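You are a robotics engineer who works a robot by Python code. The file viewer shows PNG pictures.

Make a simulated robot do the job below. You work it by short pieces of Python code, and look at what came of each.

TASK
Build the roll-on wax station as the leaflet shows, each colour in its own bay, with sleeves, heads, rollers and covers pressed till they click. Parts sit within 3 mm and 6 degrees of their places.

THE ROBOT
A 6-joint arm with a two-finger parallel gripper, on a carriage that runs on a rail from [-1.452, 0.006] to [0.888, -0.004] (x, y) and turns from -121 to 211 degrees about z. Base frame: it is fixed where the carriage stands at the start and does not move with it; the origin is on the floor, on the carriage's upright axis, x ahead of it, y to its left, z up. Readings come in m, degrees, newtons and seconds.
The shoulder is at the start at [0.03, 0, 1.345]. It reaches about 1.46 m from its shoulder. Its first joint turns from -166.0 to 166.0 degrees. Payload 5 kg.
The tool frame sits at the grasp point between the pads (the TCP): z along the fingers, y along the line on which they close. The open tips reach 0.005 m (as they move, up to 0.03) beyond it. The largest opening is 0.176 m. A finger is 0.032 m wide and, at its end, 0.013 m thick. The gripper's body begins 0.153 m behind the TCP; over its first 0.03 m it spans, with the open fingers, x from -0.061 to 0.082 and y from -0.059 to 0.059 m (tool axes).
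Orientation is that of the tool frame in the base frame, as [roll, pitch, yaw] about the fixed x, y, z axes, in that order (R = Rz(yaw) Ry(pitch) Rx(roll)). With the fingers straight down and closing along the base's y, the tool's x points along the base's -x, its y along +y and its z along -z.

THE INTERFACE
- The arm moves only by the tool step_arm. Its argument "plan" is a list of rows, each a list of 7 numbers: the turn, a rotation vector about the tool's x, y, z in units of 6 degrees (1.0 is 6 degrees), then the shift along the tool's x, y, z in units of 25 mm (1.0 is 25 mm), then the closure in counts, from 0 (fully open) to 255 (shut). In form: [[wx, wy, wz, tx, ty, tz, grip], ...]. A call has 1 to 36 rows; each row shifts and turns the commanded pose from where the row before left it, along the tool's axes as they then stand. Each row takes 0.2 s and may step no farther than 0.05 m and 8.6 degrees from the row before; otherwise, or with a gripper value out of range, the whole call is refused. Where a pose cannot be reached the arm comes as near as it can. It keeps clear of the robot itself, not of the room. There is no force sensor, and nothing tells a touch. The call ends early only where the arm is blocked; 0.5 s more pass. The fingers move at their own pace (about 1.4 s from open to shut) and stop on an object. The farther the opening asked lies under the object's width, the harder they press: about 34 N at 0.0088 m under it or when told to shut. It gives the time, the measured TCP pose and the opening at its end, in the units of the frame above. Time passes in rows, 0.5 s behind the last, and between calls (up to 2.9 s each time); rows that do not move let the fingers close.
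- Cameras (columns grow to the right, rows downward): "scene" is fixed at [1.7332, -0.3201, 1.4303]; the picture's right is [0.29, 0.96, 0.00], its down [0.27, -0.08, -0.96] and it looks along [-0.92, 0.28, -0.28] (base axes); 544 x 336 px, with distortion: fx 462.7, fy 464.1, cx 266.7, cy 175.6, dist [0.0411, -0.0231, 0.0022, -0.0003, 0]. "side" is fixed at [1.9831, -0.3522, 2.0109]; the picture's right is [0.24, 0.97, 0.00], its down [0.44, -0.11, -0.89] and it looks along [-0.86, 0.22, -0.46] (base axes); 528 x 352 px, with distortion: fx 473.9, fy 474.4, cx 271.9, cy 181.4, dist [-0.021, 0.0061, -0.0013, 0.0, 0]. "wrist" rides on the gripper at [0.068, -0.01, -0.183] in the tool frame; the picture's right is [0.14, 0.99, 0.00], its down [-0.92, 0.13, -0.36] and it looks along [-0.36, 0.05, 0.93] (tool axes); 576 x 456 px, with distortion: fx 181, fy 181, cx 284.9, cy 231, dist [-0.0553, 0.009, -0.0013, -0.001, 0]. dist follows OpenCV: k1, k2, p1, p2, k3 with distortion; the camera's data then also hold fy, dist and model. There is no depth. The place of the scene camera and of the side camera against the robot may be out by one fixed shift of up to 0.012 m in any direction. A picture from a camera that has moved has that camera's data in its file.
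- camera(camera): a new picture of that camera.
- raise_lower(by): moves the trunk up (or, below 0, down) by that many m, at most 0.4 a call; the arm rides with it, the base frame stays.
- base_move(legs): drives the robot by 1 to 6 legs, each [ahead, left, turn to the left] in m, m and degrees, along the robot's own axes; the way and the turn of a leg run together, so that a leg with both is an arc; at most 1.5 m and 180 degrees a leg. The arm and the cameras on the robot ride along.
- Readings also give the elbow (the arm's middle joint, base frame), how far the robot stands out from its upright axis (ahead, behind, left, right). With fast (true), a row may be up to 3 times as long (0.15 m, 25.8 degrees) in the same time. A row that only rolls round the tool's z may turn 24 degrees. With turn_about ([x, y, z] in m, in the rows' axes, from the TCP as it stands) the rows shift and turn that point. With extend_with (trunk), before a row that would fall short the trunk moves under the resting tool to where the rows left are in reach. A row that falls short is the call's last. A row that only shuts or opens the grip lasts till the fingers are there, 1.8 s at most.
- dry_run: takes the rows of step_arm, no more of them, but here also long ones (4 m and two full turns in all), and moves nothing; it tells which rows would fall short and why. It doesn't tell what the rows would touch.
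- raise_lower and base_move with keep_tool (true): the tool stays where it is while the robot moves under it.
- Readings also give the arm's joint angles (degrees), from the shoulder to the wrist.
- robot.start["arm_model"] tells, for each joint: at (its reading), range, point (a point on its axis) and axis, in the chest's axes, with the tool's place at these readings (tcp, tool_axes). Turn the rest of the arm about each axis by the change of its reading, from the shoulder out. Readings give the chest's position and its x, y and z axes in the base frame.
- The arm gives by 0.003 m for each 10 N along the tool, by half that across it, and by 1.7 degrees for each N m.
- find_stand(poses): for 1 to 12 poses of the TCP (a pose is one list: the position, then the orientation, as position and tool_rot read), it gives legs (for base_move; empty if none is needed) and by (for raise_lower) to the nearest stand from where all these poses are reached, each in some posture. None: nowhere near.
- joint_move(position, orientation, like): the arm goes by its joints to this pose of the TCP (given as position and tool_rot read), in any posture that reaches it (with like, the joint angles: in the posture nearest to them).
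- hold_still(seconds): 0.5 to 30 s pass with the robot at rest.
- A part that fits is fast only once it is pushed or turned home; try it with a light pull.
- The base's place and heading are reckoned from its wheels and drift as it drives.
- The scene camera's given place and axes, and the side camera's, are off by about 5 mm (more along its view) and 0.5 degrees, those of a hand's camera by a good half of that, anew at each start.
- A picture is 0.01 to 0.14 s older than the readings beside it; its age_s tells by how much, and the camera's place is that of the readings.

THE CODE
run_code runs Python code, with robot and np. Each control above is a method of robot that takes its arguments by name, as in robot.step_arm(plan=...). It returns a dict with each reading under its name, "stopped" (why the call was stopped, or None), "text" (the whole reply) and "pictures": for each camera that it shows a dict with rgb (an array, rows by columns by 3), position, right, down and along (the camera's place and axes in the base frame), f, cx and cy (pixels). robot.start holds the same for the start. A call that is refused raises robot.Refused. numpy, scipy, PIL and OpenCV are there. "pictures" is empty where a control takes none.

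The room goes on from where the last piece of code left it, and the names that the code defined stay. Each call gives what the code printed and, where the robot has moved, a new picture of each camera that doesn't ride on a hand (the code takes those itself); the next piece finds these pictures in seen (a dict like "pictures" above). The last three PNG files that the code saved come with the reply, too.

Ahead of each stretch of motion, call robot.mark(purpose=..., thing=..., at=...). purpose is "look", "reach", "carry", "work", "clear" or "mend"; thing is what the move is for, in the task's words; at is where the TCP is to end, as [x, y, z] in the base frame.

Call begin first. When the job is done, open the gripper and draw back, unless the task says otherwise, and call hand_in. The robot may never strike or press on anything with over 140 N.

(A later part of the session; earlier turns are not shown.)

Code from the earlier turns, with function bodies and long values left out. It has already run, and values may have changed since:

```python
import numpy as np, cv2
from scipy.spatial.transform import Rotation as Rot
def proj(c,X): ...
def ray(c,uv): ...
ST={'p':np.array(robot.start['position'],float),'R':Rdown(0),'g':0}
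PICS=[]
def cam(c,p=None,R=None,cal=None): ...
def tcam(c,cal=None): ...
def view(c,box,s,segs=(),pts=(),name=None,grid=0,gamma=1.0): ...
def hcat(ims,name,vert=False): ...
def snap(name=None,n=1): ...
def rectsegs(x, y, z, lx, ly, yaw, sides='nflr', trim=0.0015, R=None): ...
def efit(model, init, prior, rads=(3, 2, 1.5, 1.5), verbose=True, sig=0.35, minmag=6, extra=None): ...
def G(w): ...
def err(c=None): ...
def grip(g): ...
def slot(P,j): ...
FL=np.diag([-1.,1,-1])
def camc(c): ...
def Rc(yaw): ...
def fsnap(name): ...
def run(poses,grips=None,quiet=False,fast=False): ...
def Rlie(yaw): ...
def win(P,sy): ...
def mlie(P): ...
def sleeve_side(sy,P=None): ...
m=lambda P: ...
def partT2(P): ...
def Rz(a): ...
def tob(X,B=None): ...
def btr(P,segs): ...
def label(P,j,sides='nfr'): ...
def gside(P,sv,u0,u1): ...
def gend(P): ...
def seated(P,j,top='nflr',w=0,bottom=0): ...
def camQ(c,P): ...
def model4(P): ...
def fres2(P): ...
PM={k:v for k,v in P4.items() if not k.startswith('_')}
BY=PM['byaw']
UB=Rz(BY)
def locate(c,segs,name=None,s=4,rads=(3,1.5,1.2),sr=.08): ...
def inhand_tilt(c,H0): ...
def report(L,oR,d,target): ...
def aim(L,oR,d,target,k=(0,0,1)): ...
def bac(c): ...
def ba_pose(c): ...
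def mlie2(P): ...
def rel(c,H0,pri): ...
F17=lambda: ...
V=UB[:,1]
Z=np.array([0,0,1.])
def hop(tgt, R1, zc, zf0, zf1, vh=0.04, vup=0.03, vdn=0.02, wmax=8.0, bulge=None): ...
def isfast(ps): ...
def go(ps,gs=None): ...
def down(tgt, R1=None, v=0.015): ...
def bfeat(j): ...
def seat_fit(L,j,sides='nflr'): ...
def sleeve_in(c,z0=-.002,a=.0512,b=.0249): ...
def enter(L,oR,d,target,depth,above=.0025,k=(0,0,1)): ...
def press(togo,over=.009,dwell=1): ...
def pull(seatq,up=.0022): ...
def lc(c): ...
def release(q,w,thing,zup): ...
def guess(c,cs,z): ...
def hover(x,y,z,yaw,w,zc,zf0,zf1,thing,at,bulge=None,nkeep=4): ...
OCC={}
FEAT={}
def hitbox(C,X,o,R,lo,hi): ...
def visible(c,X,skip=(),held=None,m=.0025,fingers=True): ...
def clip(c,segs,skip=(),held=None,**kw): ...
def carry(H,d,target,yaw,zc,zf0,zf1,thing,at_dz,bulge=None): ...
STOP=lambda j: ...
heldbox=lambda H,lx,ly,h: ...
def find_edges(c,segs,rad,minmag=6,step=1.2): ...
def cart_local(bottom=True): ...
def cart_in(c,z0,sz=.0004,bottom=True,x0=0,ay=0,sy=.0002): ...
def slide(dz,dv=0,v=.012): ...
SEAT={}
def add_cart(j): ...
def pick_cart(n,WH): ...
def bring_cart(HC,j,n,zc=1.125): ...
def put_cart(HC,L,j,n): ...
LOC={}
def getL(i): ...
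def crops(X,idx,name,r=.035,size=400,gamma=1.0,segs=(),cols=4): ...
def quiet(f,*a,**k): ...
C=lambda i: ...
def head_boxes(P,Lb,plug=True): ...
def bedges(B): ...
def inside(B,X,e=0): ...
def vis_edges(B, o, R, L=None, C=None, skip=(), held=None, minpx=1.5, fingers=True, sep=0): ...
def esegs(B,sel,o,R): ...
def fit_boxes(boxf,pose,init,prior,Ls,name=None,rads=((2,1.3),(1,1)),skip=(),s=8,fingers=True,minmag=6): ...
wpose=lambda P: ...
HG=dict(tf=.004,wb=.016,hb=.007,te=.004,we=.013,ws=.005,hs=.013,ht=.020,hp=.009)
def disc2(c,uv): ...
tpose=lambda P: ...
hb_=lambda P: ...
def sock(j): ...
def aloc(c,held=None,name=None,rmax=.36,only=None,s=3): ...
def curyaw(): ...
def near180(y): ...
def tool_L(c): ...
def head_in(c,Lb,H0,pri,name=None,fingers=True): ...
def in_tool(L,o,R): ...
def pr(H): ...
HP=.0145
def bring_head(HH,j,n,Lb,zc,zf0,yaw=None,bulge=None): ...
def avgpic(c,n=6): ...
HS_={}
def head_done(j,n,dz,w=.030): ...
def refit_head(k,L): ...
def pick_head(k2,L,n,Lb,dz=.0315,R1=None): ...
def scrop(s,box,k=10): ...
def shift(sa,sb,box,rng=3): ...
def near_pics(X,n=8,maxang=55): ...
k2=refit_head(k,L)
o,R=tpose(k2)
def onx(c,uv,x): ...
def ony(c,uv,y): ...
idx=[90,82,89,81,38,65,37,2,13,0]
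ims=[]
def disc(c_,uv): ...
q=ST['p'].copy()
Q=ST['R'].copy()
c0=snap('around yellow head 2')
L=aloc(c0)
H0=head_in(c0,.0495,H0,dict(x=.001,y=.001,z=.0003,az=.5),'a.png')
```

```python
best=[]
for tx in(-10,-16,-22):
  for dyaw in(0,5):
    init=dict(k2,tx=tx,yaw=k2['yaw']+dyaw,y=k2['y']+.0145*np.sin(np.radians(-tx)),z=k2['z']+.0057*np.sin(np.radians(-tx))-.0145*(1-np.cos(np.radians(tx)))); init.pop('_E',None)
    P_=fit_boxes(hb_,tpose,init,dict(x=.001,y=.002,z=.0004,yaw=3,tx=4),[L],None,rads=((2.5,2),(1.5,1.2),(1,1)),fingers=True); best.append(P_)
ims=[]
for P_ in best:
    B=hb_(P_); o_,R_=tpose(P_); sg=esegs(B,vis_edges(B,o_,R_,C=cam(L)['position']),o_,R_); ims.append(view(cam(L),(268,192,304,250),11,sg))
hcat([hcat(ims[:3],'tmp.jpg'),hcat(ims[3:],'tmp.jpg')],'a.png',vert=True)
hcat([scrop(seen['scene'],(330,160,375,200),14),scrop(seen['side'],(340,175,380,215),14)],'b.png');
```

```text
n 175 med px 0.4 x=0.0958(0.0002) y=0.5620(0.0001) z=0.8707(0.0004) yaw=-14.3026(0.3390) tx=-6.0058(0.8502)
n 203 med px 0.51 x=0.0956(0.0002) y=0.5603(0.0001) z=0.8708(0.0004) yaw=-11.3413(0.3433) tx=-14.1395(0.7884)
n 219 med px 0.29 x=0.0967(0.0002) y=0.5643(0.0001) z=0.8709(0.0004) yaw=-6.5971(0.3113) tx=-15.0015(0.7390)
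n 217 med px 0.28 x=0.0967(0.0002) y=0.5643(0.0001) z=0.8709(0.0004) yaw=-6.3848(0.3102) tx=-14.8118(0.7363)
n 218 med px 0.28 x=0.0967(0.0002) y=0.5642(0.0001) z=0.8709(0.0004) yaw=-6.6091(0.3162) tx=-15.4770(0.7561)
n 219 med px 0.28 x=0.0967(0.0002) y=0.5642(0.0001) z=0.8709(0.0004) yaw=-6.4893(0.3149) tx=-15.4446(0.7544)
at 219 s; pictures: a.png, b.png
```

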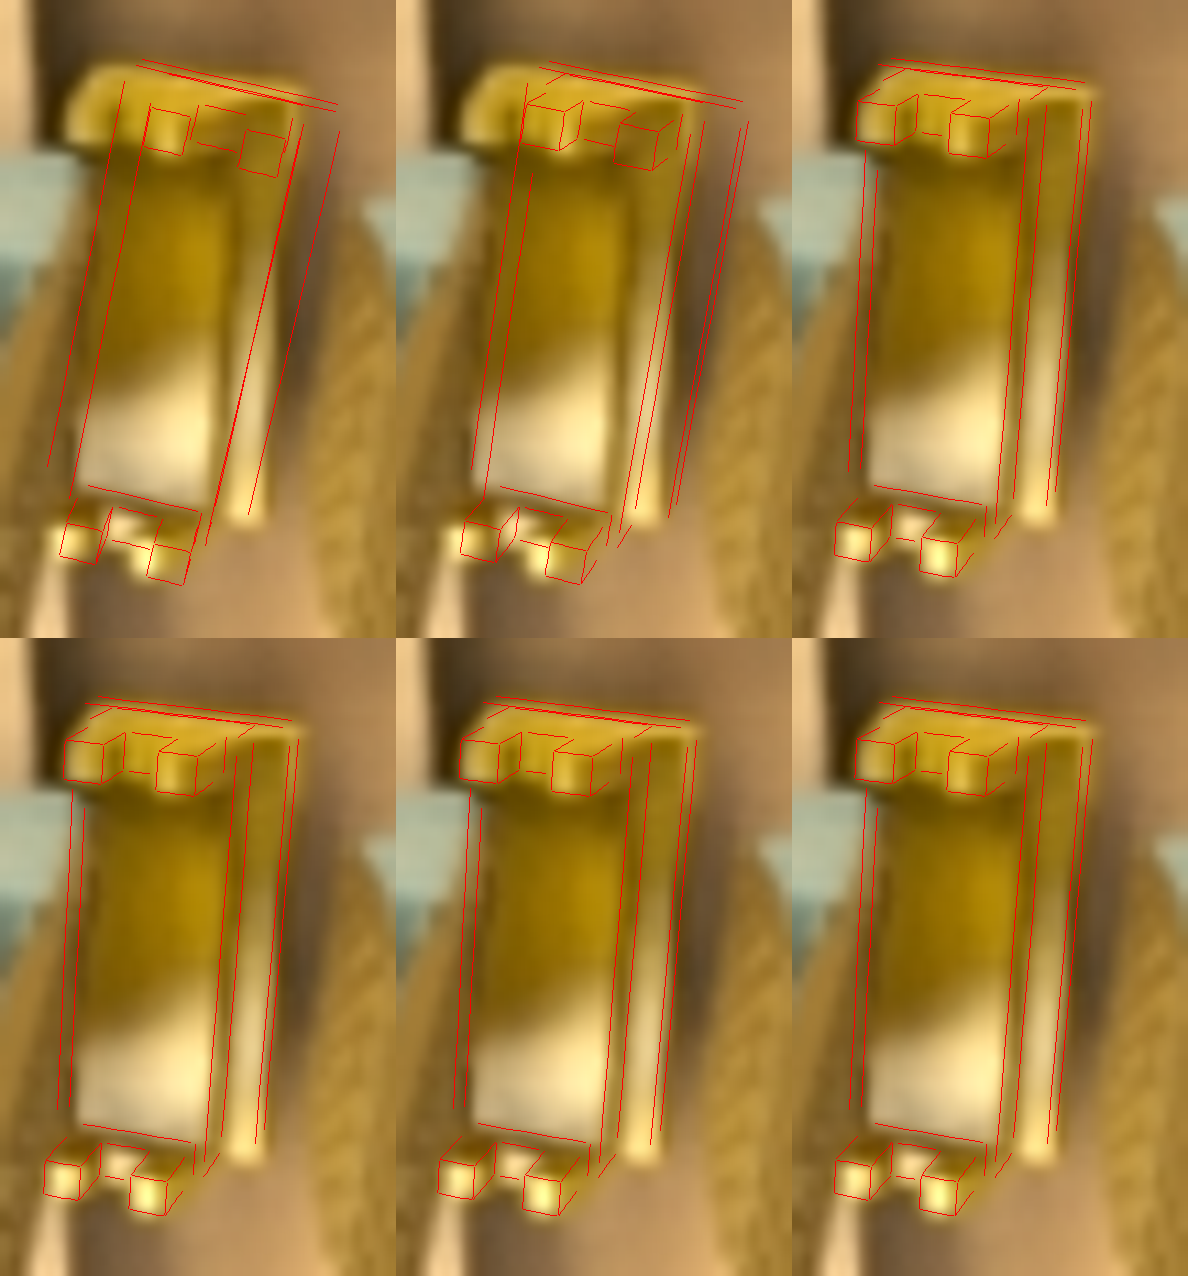

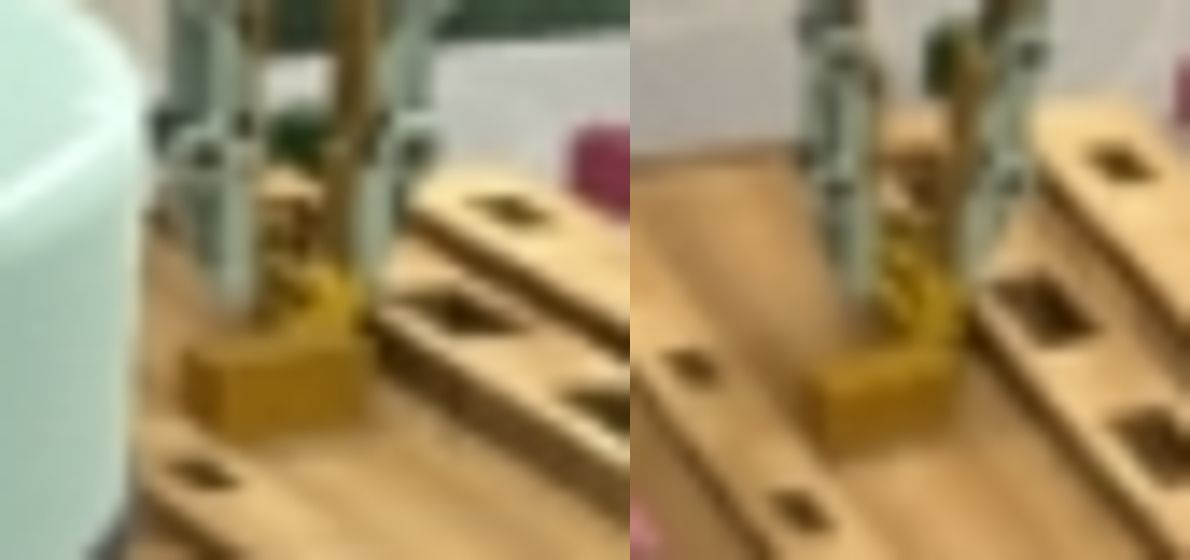

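```python
kt=best[3]
hov=np.array([.0963,.5603,.9365]); hov=hov-err(LOC.get(88) or aloc(PICS[88]))
ps=hop(hov,Rc(83.5),hov[2],.926,.90,vup=.012,wmax=10)
for p_,R_ in ps: print(np.round(p_,4),round(float(np.degrees(Rot.from_matrix(R_@ST['R'].T).as_rotvec()[2])),1))
robot.mark(purpose='mend',thing='yellow head',at=[.0963,.5603,.907])
r=go(ps,[ST['g']]*3+[G(.064)]*(len(ps)-3)); print(r['joint angles'])
WH=fsnap('hover yellow head 2'); L=aloc(WH,name='a.png')
k3=fit_boxes(hb_,tpose,dict({q:v for q,v in k2.items() if q!='_E'},x=.0963,y=.5603,yaw=-6.5,tx=0,ty=0),dict(x=.002,y=.002,z=.0003,yaw=2,tx=2),[L],'d.png',s=12,rads=((2.5,2),(1.5,1.2),(1,1)))
view(cam(L),(235,170,345,260),10,name='b.png');
```

```text
n 479 med px 0.1 x=-0.0016(0.0001) y=0.0005(0.0001) z=0.0005(0.0002) a=-0.0538(0.0566) b=-0.0001(0.0598) c=0.0112(0.0277)
  located: true-cmd mm [-1.86 -1.21  0.49]
[0.0968 0.5603 0.9044] 0.0
[0.0968 0.5603 0.9157] 0.0
[0.0968 0.5603 0.9275] -0.0
[0.0969 0.5603 0.9354] -1.8
[0.0969 0.5604 0.936 ] -6.4
[0.0971 0.5605 0.936 ] -14.0
[0.0972 0.5606 0.936 ] -23.7
[0.0974 0.5608 0.936 ] -33.5
[0.0975 0.5609 0.936 ] -43.3
[0.0977 0.561  0.936 ] -53.1
[0.0978 0.5612 0.936 ] -63.0
[0.098  0.5613 0.936 ] -72.6
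[0.0981 0.5614 0.936 ] -79.8
[0.0981 0.5615 0.936 ] -84.1
[0.0982 0.5615 0.936 ] -85.6
t 222.2 cmd [0.0982 0.5615 0.936 ] err mm [-2.4 -1.2 -0.2] rot err [ 0.07 -0.32  0.6 ] g 162.0 w 0.064 stop None
[-6.6, 58.8, 0.0, 89.0, -0.6, 32.4, 57.9]
pic 92 hover yellow head 2 p [0.0959 0.5613 0.9365] -cmd mm [-2.3 -0.3  0.5] rot [-0.02 -0.42  0.62] w 0.064
n 371 med px 0.16 x=-0.0007(0.0001) y=-0.0010(0.0001) z=-0.0007(0.0002) a=0.0169(0.0631) b=0.0417(0.0560) c=-0.0970(0.0272)
  located: true-cmd mm [-2.99 -1.23 -0.2 ]
n 176 med px 0.3 x=0.0948(0.0002) y=0.5583(0.0001) z=0.8699(0.0003) yaw=-7.0913(0.3918) tx=-0.1462(0.6992)
at 222 s; pictures: scene, side, a.png, d.png, b.png
```

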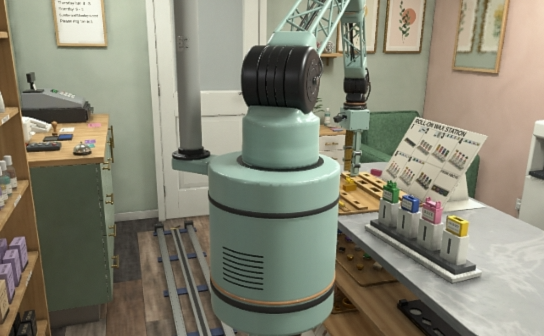

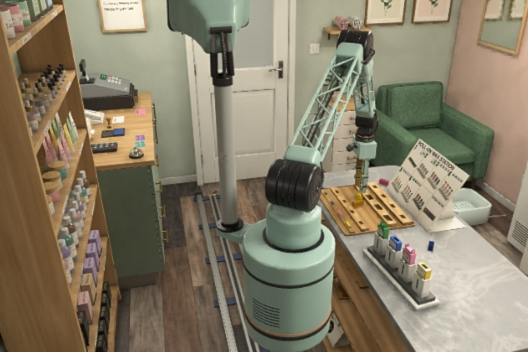

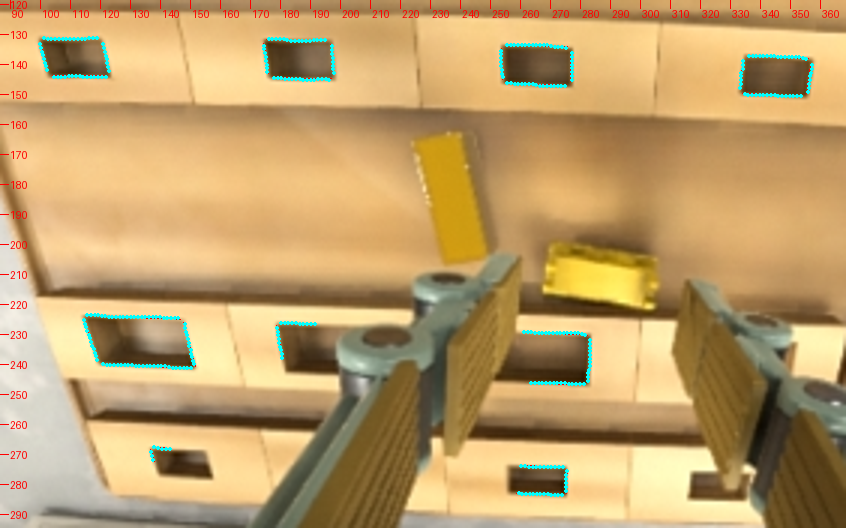

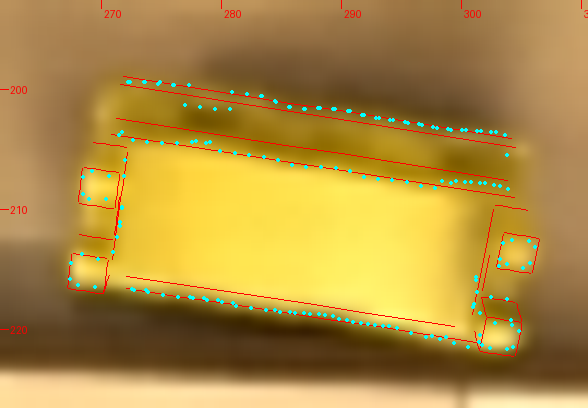

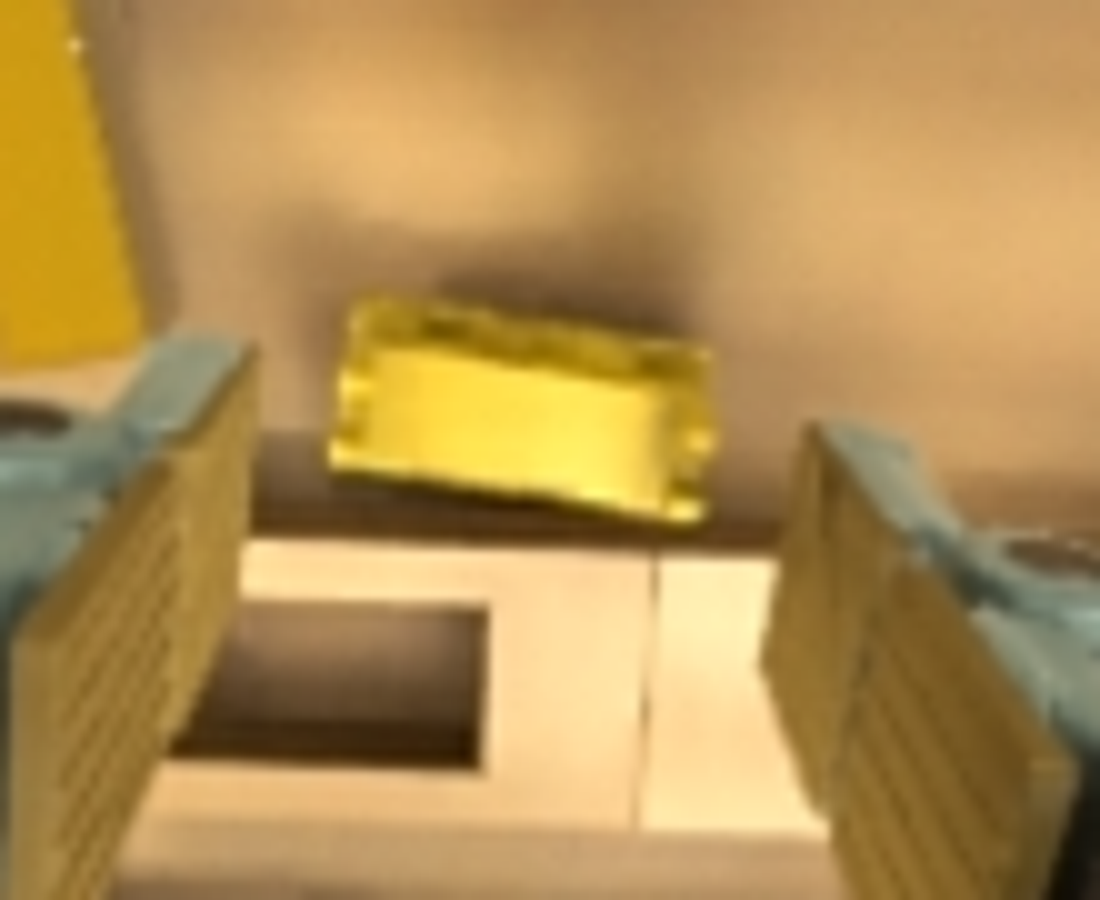

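```python
def partT(P,pre=''):
    return np.array([P[pre+'x'],P[pre+'y'],P[pre+'z']]),Rot.from_rotvec(np.radians([P[pre+'ax'],P[pre+'ay'],P[pre+'az']])).as_matrix()@FL@Rz(P.get('q',0))
def in_tool(L,o,R,q=0):
    M=L['R'].T@R@Rz(-q)
    if M[0,0]>0: M=M@Rz(180)
    p=L['R'].T@(o-L['p']); a=np.degrees(Rot.from_matrix(M@FL.T).as_rotvec()); return dict(x=p[0],y=p[1],z=p[2],ax=a[0],ay=a[1],az=a[2],q=q)
def head_in(c,Lb,H0,pri,name=None,fingers=True):
    L=tool_L(c); sv=dict(OCC); OCC.clear()
    try: return fit_boxes(lambda P:head_boxes(HG,Lb,False),partT,{k:H0.get(k,0) for k in('x','y','z','ax','ay','az','q')},pri,[L],name,s=12,fingers=fingers,rads=((1.5,1.2),(1,1)))
    finally: OCC.update(sv)
print(FL)
o,R=tpose(dict(k3,tx=0,ty=0)); R1=Rc(k3['yaw']+90); t=o+Z*.0365; e0=err(L)[2]
robot.mark(purpose='reach',thing='yellow head',at=list(map(float,t)))
go(down(t-err(L),R1,v=.009))
c0=snap('around yellow head 3'); L=aloc(c0); H0=in_tool(L,o,R,90); pr(H0); print('resist',(err(L)[2]-e0)*1e3)
H0=head_in(c0,.0495,H0,dict(x=.001,y=.001,z=.0003,az=.5),'a.png'); pr(H0)
assert abs(H0['y'])<.002 and abs(H0['x'])<.002 and abs(H0['z']-.0365)<.0016
grip(255); c=snap('held yellow head'); print(c['w'])
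HH=head_in(c,.0495,dict(H0,y=0,az=0,ax=0),dict(x=.001,y=.0002,z=.0003,ay=.4),'d.png'); pr(HH)
hcat([view(c0,(245,185,330,250),9),view(c,(245,185,330,250),9)],'e.png');
```

```text
[[-1.  0.  0.]
 [ 0.  1.  0.]
 [ 0.  0. -1.]]
t 223.4 cmd [0.0978 0.5595 0.9066] err mm [-1.1 -0.7  0.1] rot err [0.01 0.09 0.69] g 162.0 w 0.064 stop None
pic 93 around yellow head 3 p [0.0962 0.5579 0.9051] -cmd mm [-1.6 -1.7 -1.4] rot [-0.06 -0.07  0.56] w 0.064
n 397 med px 0.17 x=-0.0009(0.0001) y=0.0008(0.0001) z=0.0006(0.0002) a=0.0947(0.0593) b=0.0284(0.0490) c=0.1070(0.0235)
  located: true-cmd mm [-2.47 -0.86 -0.85]
  in tool {'x': 0.52, 'y': 0.49, 'z': 35.85, 'ax': -0.02, 'ay': 0.14, 'az': 0.57}
resist -0.6443371839628398
n 223 med px 0.24 x=0.0005(0.0001) y=0.0004(0.0001) z=0.0359(0.0003) az=0.8247(0.2683)
  in tool {'x': 0.49, 'y': 0.42, 'z': 35.9, 'ax': -0.02, 'ay': 0.14, 'az': 0.82}
t 224.6 cmd [0.0978 0.5595 0.9066] err mm [-1.  -0.8  0.4] rot err [0.02 0.19 0.69] g 255 w 0.049 stop None
pic 94 held yellow head p [0.0963 0.5578 0.9055] -cmd mm [-1.5 -1.7 -1.1] rot [-0.02 -0.02  0.56] w 0.049
0.049
n 197 med px 0.28 x=0.0002(0.0001) y=0.0001(0.0001) z=0.0358(0.0003) ay=0.3228(0.3291)
  in tool {'x': 0.22, 'y': 0.12, 'z': 35.85, 'ax': 0.0, 'ay': 0.32, 'az': 0.0}
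at 225 s; pictures: scene, side, a.png, d.png, e.png
```

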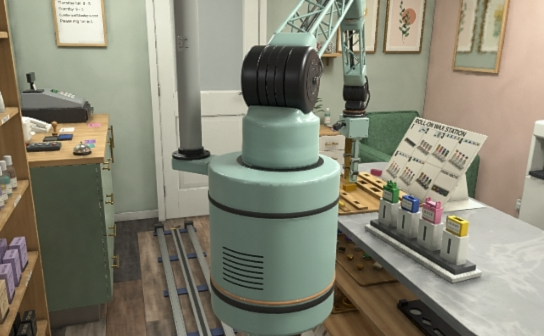

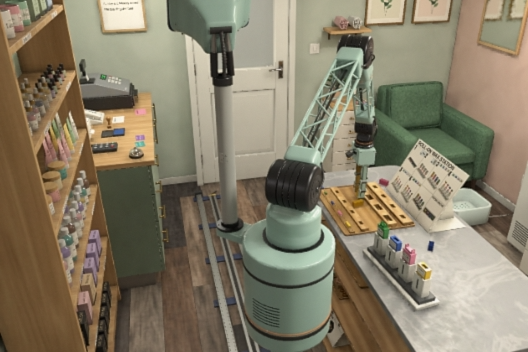

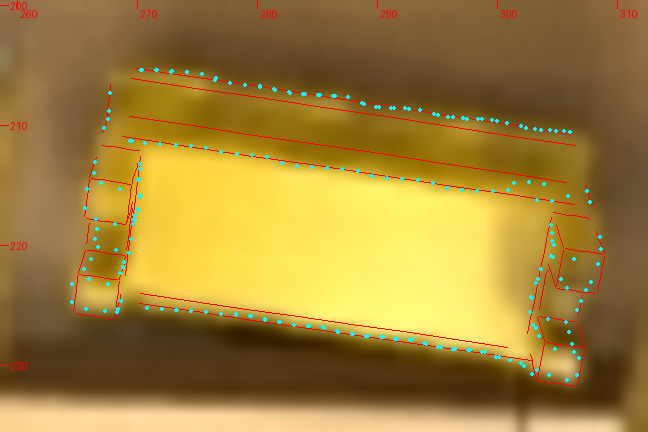

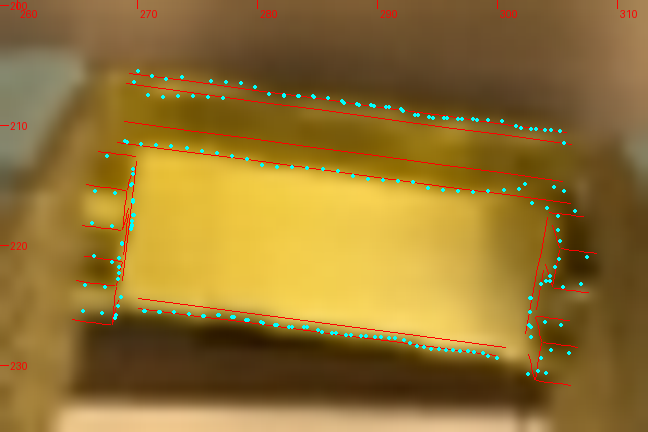

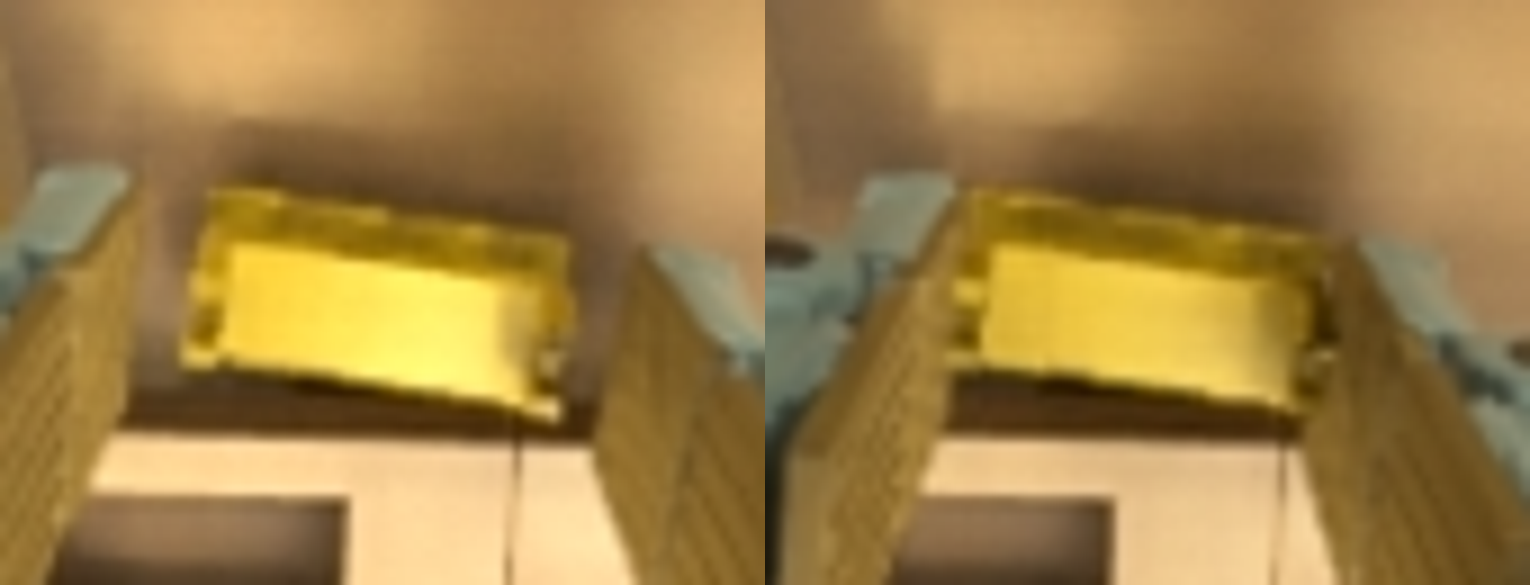

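```python
WP=carry(HH,HP,sock(3)+Z*.006,BY+90,1.092,.93,1.08,'yellow head',.016,bulge=(0,.035))
HH=head_in(WP,.0495,HH,dict(x=.0007,z=.0002,ay=.4),'b.png'); pr(HH)
L=aloc(WP,heldbox(HH,.05,.024,.005),'a.png',s=4); report(L,partT(HH),HP,sock(3))
o,R=partT(HH); B=head_boxes(HG,.0495,False); o,R=L['p']+L['R']@o,L['R']@R
sg=[(*s,'blue') for s in esegs(B,vis_edges(B,o,R,C=cam(L)['position']),o,R)]+rectsegs(*sock(3),.05,.024,BY)
hcat([view(cam(L),(250,185,325,245),10,sg),view(cam(L),(250,185,325,245),10)],'c.png');
```

```text
t 231.2 cmd [0.8287 0.4756 1.0512] err mm [-2.7  4.9 -0.6] rot err [-0.18 -0.21  0.34] g 255 w 0.049 stop None
31 [51.4, 34.7, 0.0, 143.6, -4.2, 1.8, -8.7]
pic 95 pre yellow head p [0.826  0.4795 1.0507] -cmd mm [-2.7  4.  -0.5] rot [-0.31 -0.24  0.23] w 0.049
n 183 med px 0.35 x=0.0002(0.0001) z=0.0359(0.0002) ay=0.6163(0.3426)
  in tool {'x': 0.16, 'y': 0.12, 'z': 35.85, 'ax': 0.0, 'ay': 0.62, 'az': 0.0}
n 169 med px 0.14 x=0.0001(0.0006) y=0.0013(0.0003) z=-0.0010(0.0008) a=0.0932(0.0754) b=-0.0064(0.0781) c=-0.0437(0.0491)
  located: true-cmd mm [-2.58  5.27 -1.5 ]
  part - target (u,v,z) mm [-0.85  2.9   3.85] tilt/yaw deg [-0.75 -0.23  0.09]
at 231 s; pictures: scene, side, b.png, a.png, c.png
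```

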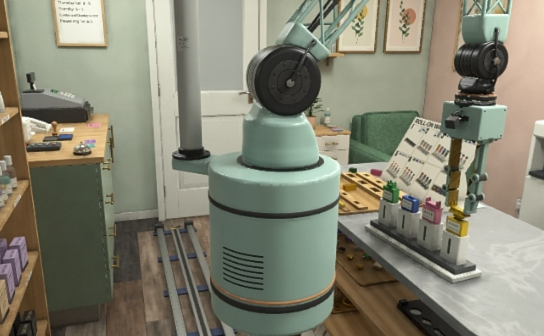

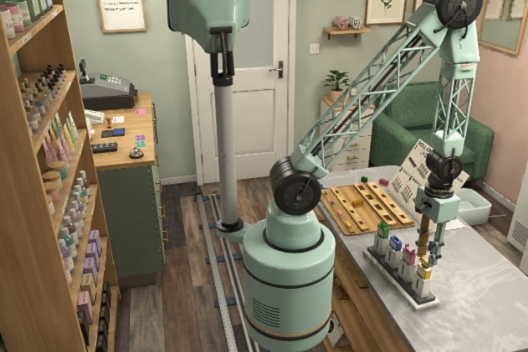

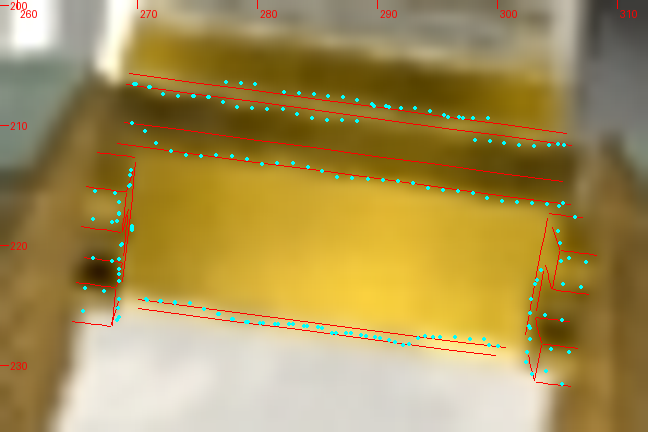

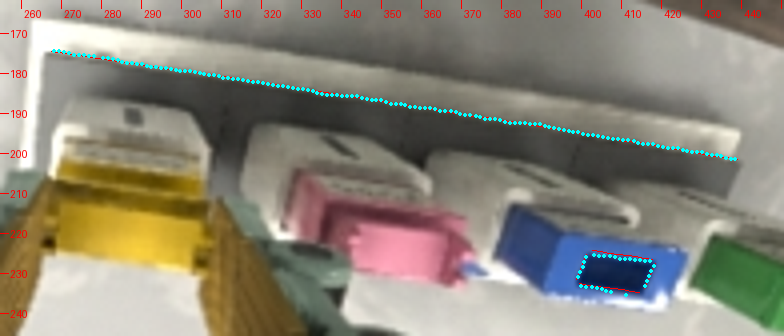

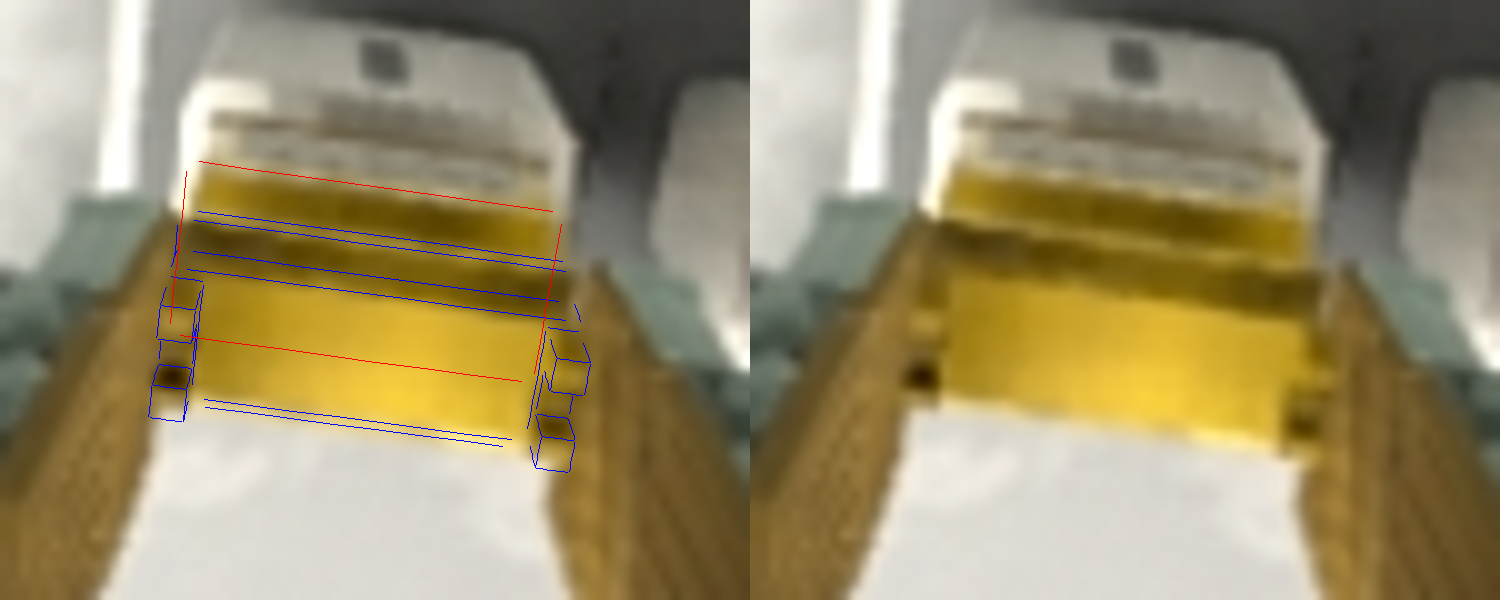

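```python
print(OCC['sl3'],OCC['ct3'],OCC['base']); print(np.round(np.array([s[:2] for s in FEAT['sl3']]),4)); print(np.round(np.array([s[:2] for s in FEAT['base']]),4)); print({j:{a:round(float(b),4) for a,b in SEAT[j].items() if a!='_E'} for j in SEAT})
sg=[]
for j in range(4):
    o_,R_,lx,ly,h=OCC[f'sl{j}']; sg+=rectsegs(*o_,lx,ly,BY)+[(*s,'green') for s in rectsegs(*sock(j),.05,.024,BY)]+[(*s,'blue') for s in rectsegs(*(o_-Z*.075),lx,ly,BY,'l')]
B=hb_(HS_[2]); o_,R_=wpose(HS_[2]); sg+=[(*s,'blue') for s in esegs(B,vis_edges(B,o_,R_,C=cam(L)['position']),o_,R_)]
hcat([view(cam(L),(250,160,450,250),8,sg),view(cam(L),(250,160,450,250),8)],'c.png',vert=True);
```

```text
(array([0.8268, 0.4772, 0.9587]), array([[ 0.9942, -0.1074,  0.    ],
       [ 0.1074,  0.9942,  0.    ],
       [ 0.    ,  0.    ,  1.    ]]), 0.06, 0.036, 0.075) (array([0.8274, 0.4776, 0.9955]), array([[ 0.9942, -0.1074,  0.    ],
       [ 0.1074,  0.9942,  0.    ],
       [ 0.    ,  0.    ,  1.    ]]), 0.05, 0.024, 0.04) (array([0.6953, 0.463 , 0.8837]), array([[ 0.9942, -0.1074,  0.    ],
       [ 0.1074,  0.9942,  0.    ],
       [ 0.    ,  0.    ,  1.    ]]), 0.352, 0.07, 0.016)
[[[0.8208 0.4947 0.9438]
  [0.8208 0.4947 0.9056]]

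 [[0.8285 0.4955 0.9438]
  [0.8285 0.4955 0.9056]]

 [[0.8218 0.4948 0.9458]
  [0.8275 0.4954 0.9458]]

 [[0.8218 0.4948 0.9036]
  [0.8275 0.4954 0.9036]]

 [[0.8247 0.4589 0.9438]
  [0.8247 0.4589 0.9056]]

 [[0.8324 0.4597 0.9438]
  [0.8324 0.4597 0.9056]]

 [[0.8257 0.459  0.9458]
  [0.8314 0.4596 0.9458]]

 [[0.8257 0.459  0.9036]
  [0.8314 0.4596 0.9036]]]
[[[0.5281 0.4097 0.8837]
  [0.5709 0.4143 0.8837]]

 [[0.5709 0.4143 0.8837]
  [0.6136 0.4189 0.8837]]

 [[0.6136 0.4189 0.8837]
  [0.6564 0.4236 0.8837]]

 [[0.6564 0.4236 0.8837]
  [0.6991 0.4282 0.8837]]

 [[0.6991 0.4282 0.8837]
  [0.7419 0.4328 0.8837]]

 [[0.7419 0.4328 0.8837]
  [0.7846 0.4374 0.8837]]

 [[0.7846 0.4374 0.8837]
  [0.8274 0.442  0.8837]]

 [[0.8274 0.442  0.8837]
  [0.8701 0.4466 0.8837]]

 [[0.5941 0.4873 0.8837]
  [0.614  0.4895 0.8837]]

 [[0.6816 0.4968 0.8837]
  [0.7015 0.4989 0.8837]]

 [[0.7691 0.5062 0.8837]
  [0.789  0.5084 0.8837]]]
Traceback (most recent call last):
  File "code112", line 1, in <module>
    print(OCC['sl3'],OCC['ct3'],OCC['base']); print(np.round(np.array([s[:2] for s in FEAT['sl3']]),4)); print(np.round(np.array([s[:2] for s in FEAT['base']]),4)); print({j:{a:round(float(b),4) for a,b in SEAT[j].items() if a!='_E'} for j in SEAT})
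                                                                                                                                                                                       ~~~~~^^^
TypeError: float() argument must be a string or a real number, not 'dict'
at 231 s; pictures: none, as the robot has not moved
```

```python
sg=[]
for j in range(4):
    o_,R_,lx,ly,h=OCC[f'sl{j}']; sg+=rectsegs(*o_,lx,ly,BY)+[(*s,'green') for s in rectsegs(*sock(j),.05,.024,BY)]+[(*s,'blue') for s in rectsegs(*(o_-Z*.075),lx,ly,BY,'l')]+list(FEAT[f'sl{j}'][4:])
B=hb_(HS_[2]); o_,R_=wpose(HS_[2]); sg+=[(*s,'blue') for s in esegs(B,vis_edges(B,o_,R_,C=cam(L)['position']),o_,R_)]
hcat([view(cam(L),(250,160,450,250),8,sg),view(cam(L),(250,160,450,250),8)],'c.png',vert=True);
print([(j,UB.T@(sock(j)-slot(PM,j))*1e3) for j in range(4)])
```

```text
[(0, array([  0.0847,  -0.0234, 111.8209])), (1, array([  0.4426,   0.6449, 111.8209])), (2, array([  0.146 ,  -0.1922, 111.8209])), (3, array([  0.6092,   0.3342, 111.8209]))]
at 231 s; pictures: c.png
```

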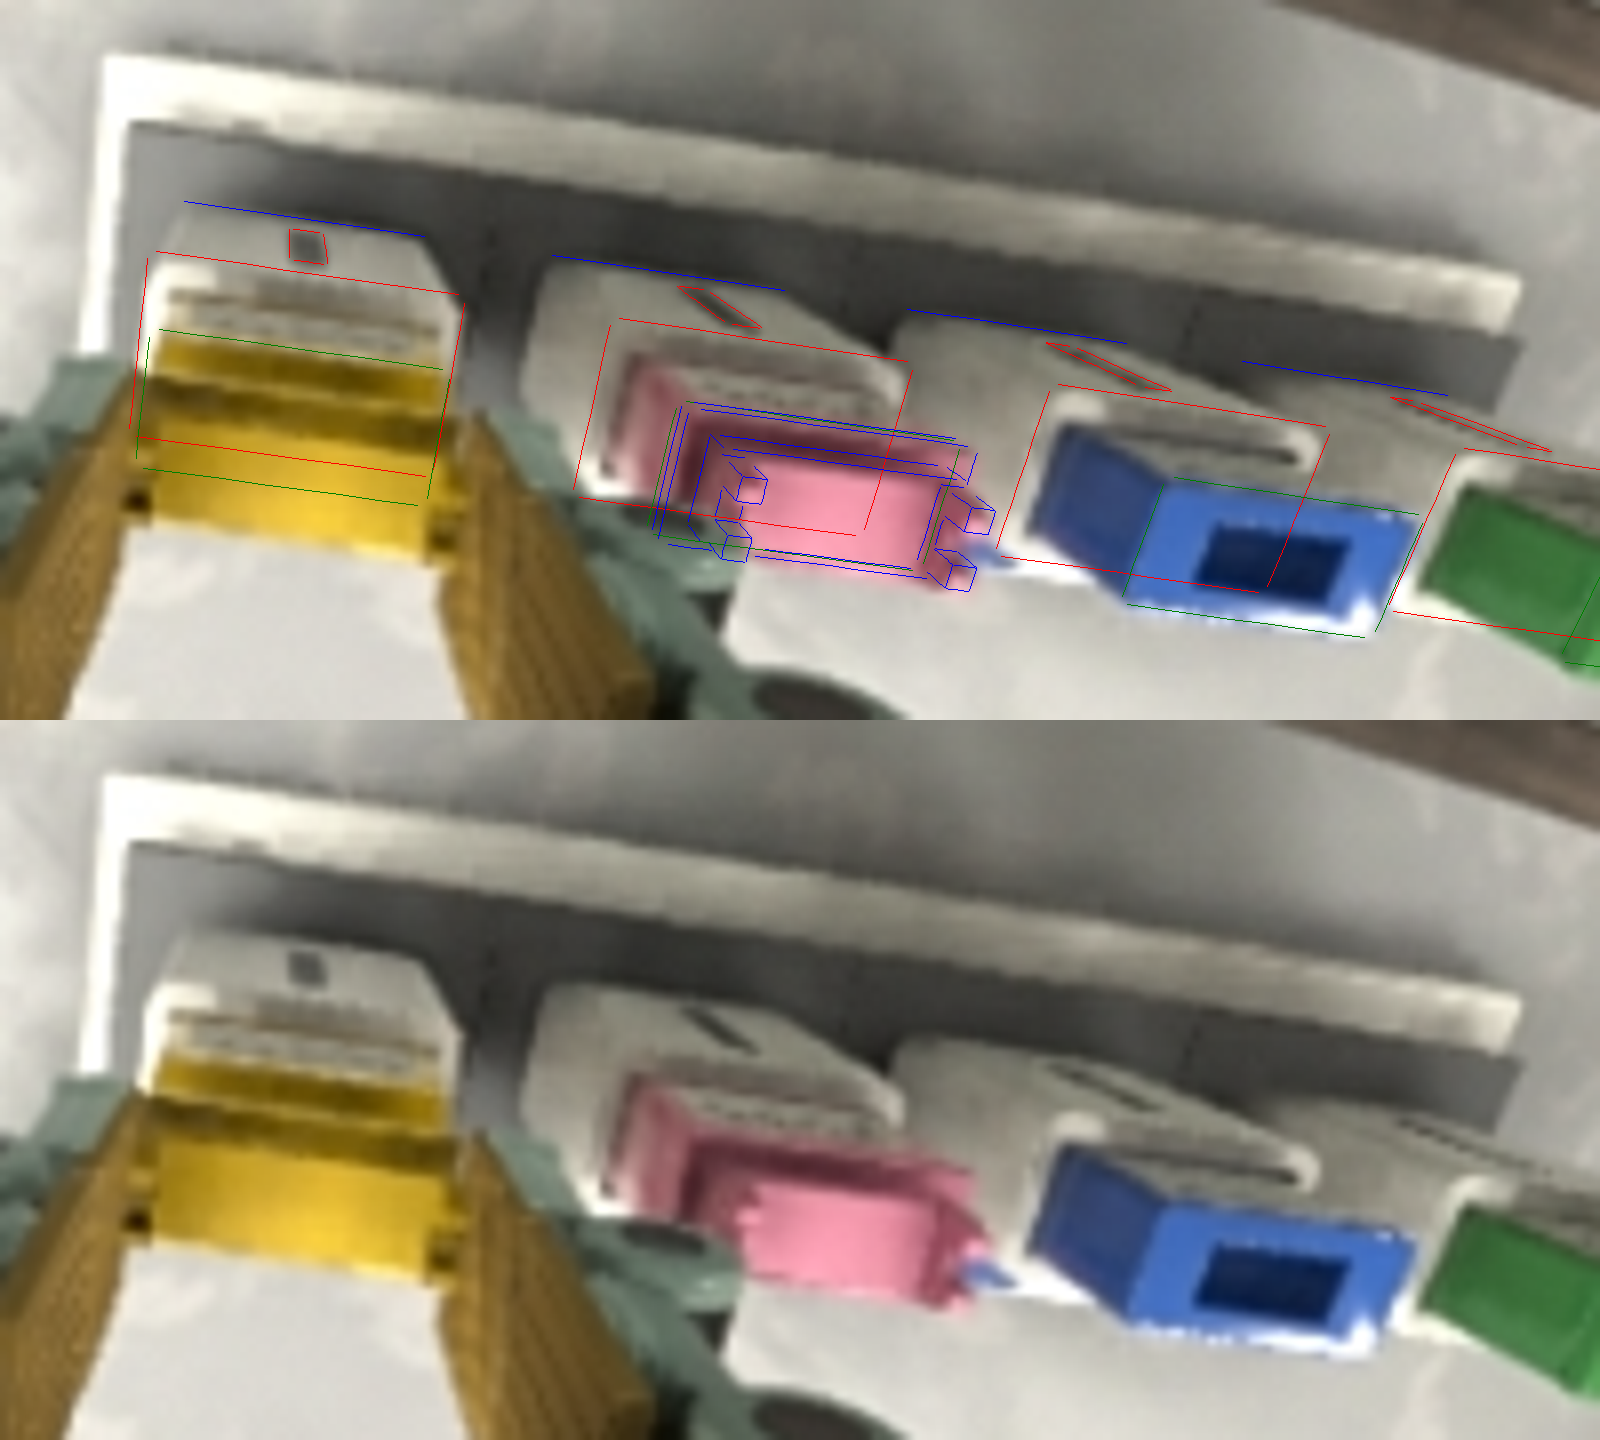

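```python
def headsegs(j,c):
    B=hb_(HS_[j]); o_,R_=wpose(HS_[j]); return esegs(B,vis_edges(B,o_,R_,c,skip=(f'hd{j}',f'ct{j}')),o_,R_)
def sideloc(c,held,name=None):
    ob,_,lx,ly,_=OCC['base']
    segs=clip(c,FEAT['base'],('base',),held)+clip(c,rectsegs(*ob,lx,ly,BY,'fn'),('base',),held)
    for j in range(4):
        segs+=clip(c,FEAT[f'sl{j}'][4:],(f'sl{j}',),held)
        if f'ct{j}' in FEAT: segs+=clip(c,FEAT[f'ct{j}'],(f'ct{j}',),held)
    for j in HS_:
        if np.linalg.norm(sock(j)[:2]-c['p'][:2])<.2: segs+=headsegs(j,c)
    return locate(c,segs,name,s=6,rads=(3,1.5,1.2))
hb=heldbox(HH,.05,.024,.005)
L=sideloc(WP,hb,'a.png'); report(L,partT(HH),HP,sock(3))
cc=camc(L)
for j in(3,1):
    m=lambda P:[(cc,rectsegs(*(sock(j)+V*P['v']),.046,.024,BY,'l'))]
    P_=efit(m,dict(v=0.),dict(v=.003),rads=(2,1.5)); print(j,P_['v']*1e3)
```

```text
n 397 med px 0.25 x=-0.0002(0.0002) y=0.0005(0.0002) z=-0.0018(0.0004) a=0.2840(0.0570) b=0.0310(0.0716) c=-0.0515(0.0480)
  located: true-cmd mm [-2.85  4.43 -2.29]
  part - target (u,v,z) mm [-1.21  2.27  3.07] tilt/yaw deg [-0.56 -0.22  0.08]
n 27 med px 0.09 v=0.0001(0.0002)
3 0.12955236548668542
n 23 med px 0.28 v=-0.0004(0.0002)
1 -0.4365668132175374
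at 231 s; pictures: a.png
```

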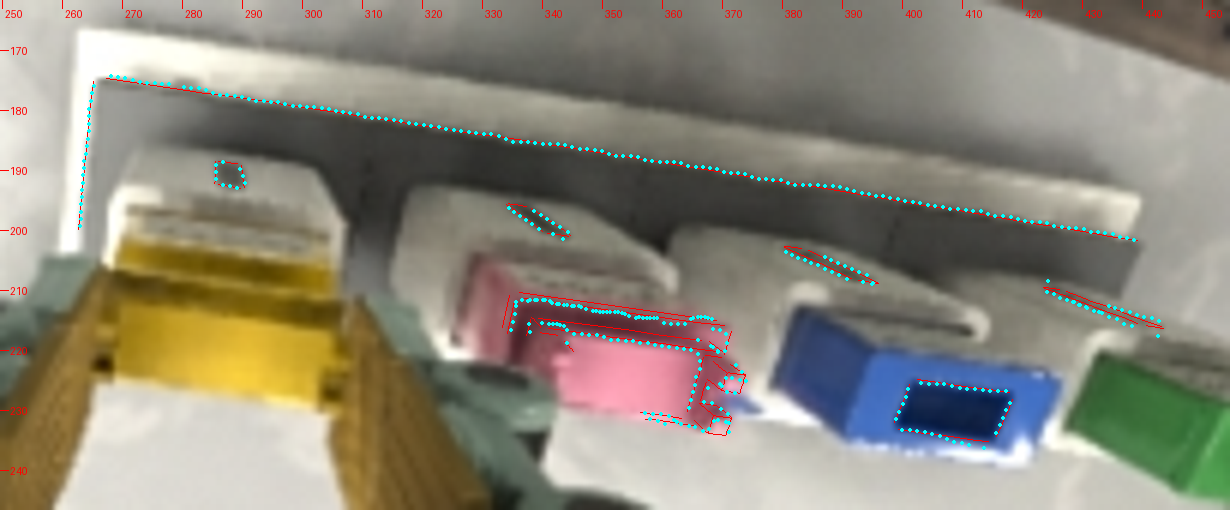

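```python
e0=err(L)[2]; FEAT.pop('ct3')
robot.mark(purpose='carry',thing='yellow head',at=list(map(float,sock(3)+Z*.040)))
enter(L,partT(HH),HP,sock(3),.005,above=.003)
c=snap('yellow head entered'); L=sideloc(c,hb,'a.png'); report(L,partT(HH),HP,sock(3)); print('resist',(err(L)[2]-e0)*1e3, err(L)*1e3)
H2=head_in(c,.0495,HH,dict(x=.0007,z=.0003,ay=.5),'b.png'); pr(H2)
```

```text
part - target (u,v,z) mm [-1.21  2.27  0.07] tilt/yaw deg [-0.56 -0.22  0.08]
t 232.4 cmd [0.8301 0.4734 1.0431] err mm [-1.6  5.3  2.1] rot err [-0.18 -0.21  0.41] g 255 w 0.049 stop None
pic 96 yellow head entered p [0.8276 0.4775 1.0449] -cmd mm [-2.5  4.   1.8] rot [-0.31 -0.15  0.41] w 0.049
n 390 med px 0.25 x=0.0001(0.0002) y=0.0009(0.0002) z=-0.0022(0.0004) a=0.2866(0.0570) b=0.0190(0.0717) c=-0.0780(0.0455)
  located: true-cmd mm [-2.41  4.93 -0.41]
  part - target (u,v,z) mm [ 0.42  0.45 -3.13] tilt/yaw deg [-0.56 -0.14  0.15]
resist 1.873409398324588 [-2.412   4.926  -0.4116]
n 184 med px 0.32 x=0.0001(0.0001) z=0.0359(0.0003) ay=0.7543(0.4032)
  in tool {'x': 0.06, 'y': 0.12, 'z': 35.88, 'ax': 0.0, 'ay': 0.75, 'az': 0.0}
at 232 s; pictures: scene, side, a.png, b.png
```

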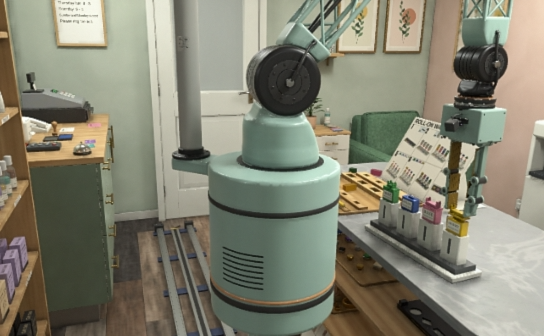

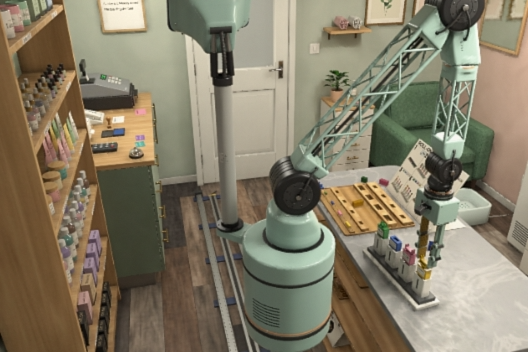

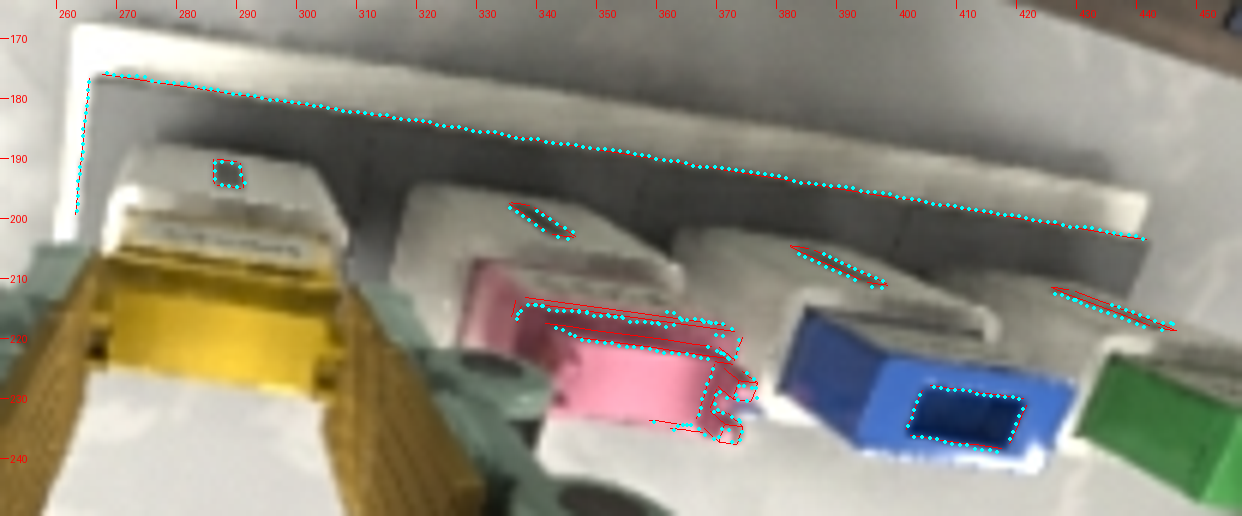

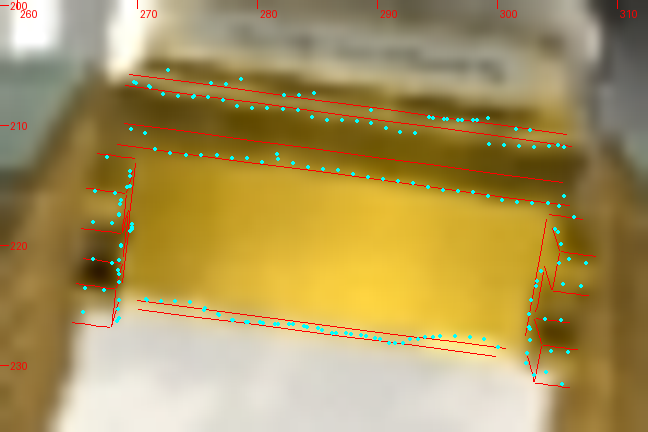

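```python
robot.mark(purpose='work',thing='yellow head',at=list(map(float,sock(3)+Z*.040)))
q=ST['p'].copy()+UB@np.array([-.0004,-.0004,0]); Q=ST['R'].copy(); T=.0045+.0105
run([(q-Z*T*min(i/4,1),Q) for i in range(1,6)]); seatq=q-Z*.0045
c=snap('yellow head pressed'); L=sideloc(c,hb); report(L,partT(HH),HP,sock(3)); print('resist',(err(L)[2]-e0)*1e3)
H2=head_in(c,.0495,HH,dict(x=.0007,z=.001,ay=.5)); pr(H2)
s0=robot.camera(camera='scene')['pictures']['scene']
pull(seatq,.005)
c1=snap('yellow head pulled'); L=sideloc(c1,hb); report(L,partT(HH),HP,sock(3)); print('resist',(err(L)[2]-e0)*1e3)
s1=robot.camera(camera='scene')['pictures']['scene']
hcat([scrop(s0,(435,190,485,260)),scrop(s1,(435,190,485,260))],'a.png')
hcat([view(c,(250,185,325,245),10),view(c1,(250,185,325,245),10)],'b.png')
print('label',shift(s0,s1,(448,220,459,232)),'finger',shift(s0,s1,(462,195,476,212)),'sleeve',shift(s0,s1,(444,238,456,256)))
```

```text
t 233.5 cmd [0.8297 0.473  1.0281] err mm [-1.3  4.4 10.3] rot err [-0.    0.01  0.41] g 255 w 0.049 stop None
pic 97 yellow head pressed p [0.8286 0.4782 1.036 ] -cmd mm [-1.1  5.2  7.9] rot [ 0.06 -0.12  0.36] w 0.049
n 399 med px 0.32 x=-0.0018(0.0002) y=-0.0007(0.0002) z=-0.0013(0.0004) a=0.3084(0.0591) b=0.0134(0.0724) c=-0.0224(0.0466)
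  located: true-cmd mm [-2.94  4.5   6.57]
  part - target (u,v,z) mm [ -0.54   0.03 -11.14] tilt/yaw deg [-0.16 -0.15  0.16]
resist 8.858403545701554
n 190 med px 0.32 x=-0.0001(0.0002) z=0.0361(0.0007) ay=0.6916(0.4109)
  in tool {'x': -0.06, 'y': 0.12, 'z': 36.13, 'ax': 0.0, 'ay': 0.69, 'az': 0.0}
t 234.6 cmd [0.8297 0.473  1.0436] err mm [-1.6  3.3 -0.1] rot err [-0.1  -0.    0.51] g 255 w 0.049 stop None
pic 98 yellow head pulled p [0.8283 0.4767 1.0437] -cmd mm [-1.4  3.7  0.1] rot [-0.1  -0.19  0.5 ] w 0.049
n 388 med px 0.28 x=-0.0013(0.0002) y=0.0007(0.0002) z=-0.0027(0.0003) a=0.2482(0.0578) b=0.0590(0.0720) c=-0.0931(0.0488)
  located: true-cmd mm [-2.7   4.44 -2.59]
  part - target (u,v,z) mm [-0.31 -0.25 -4.81] tilt/yaw deg [-0.39 -0.16  0.23]
resist -0.3099454221719977
label [ 0.3762 -2.1377  0.9747] finger [ 0.4216 -2.3231  1.0155] sleeve [ 0.0041 -0.0031  0.9962]
at 235 s; pictures: scene, side, a.png, b.png
```

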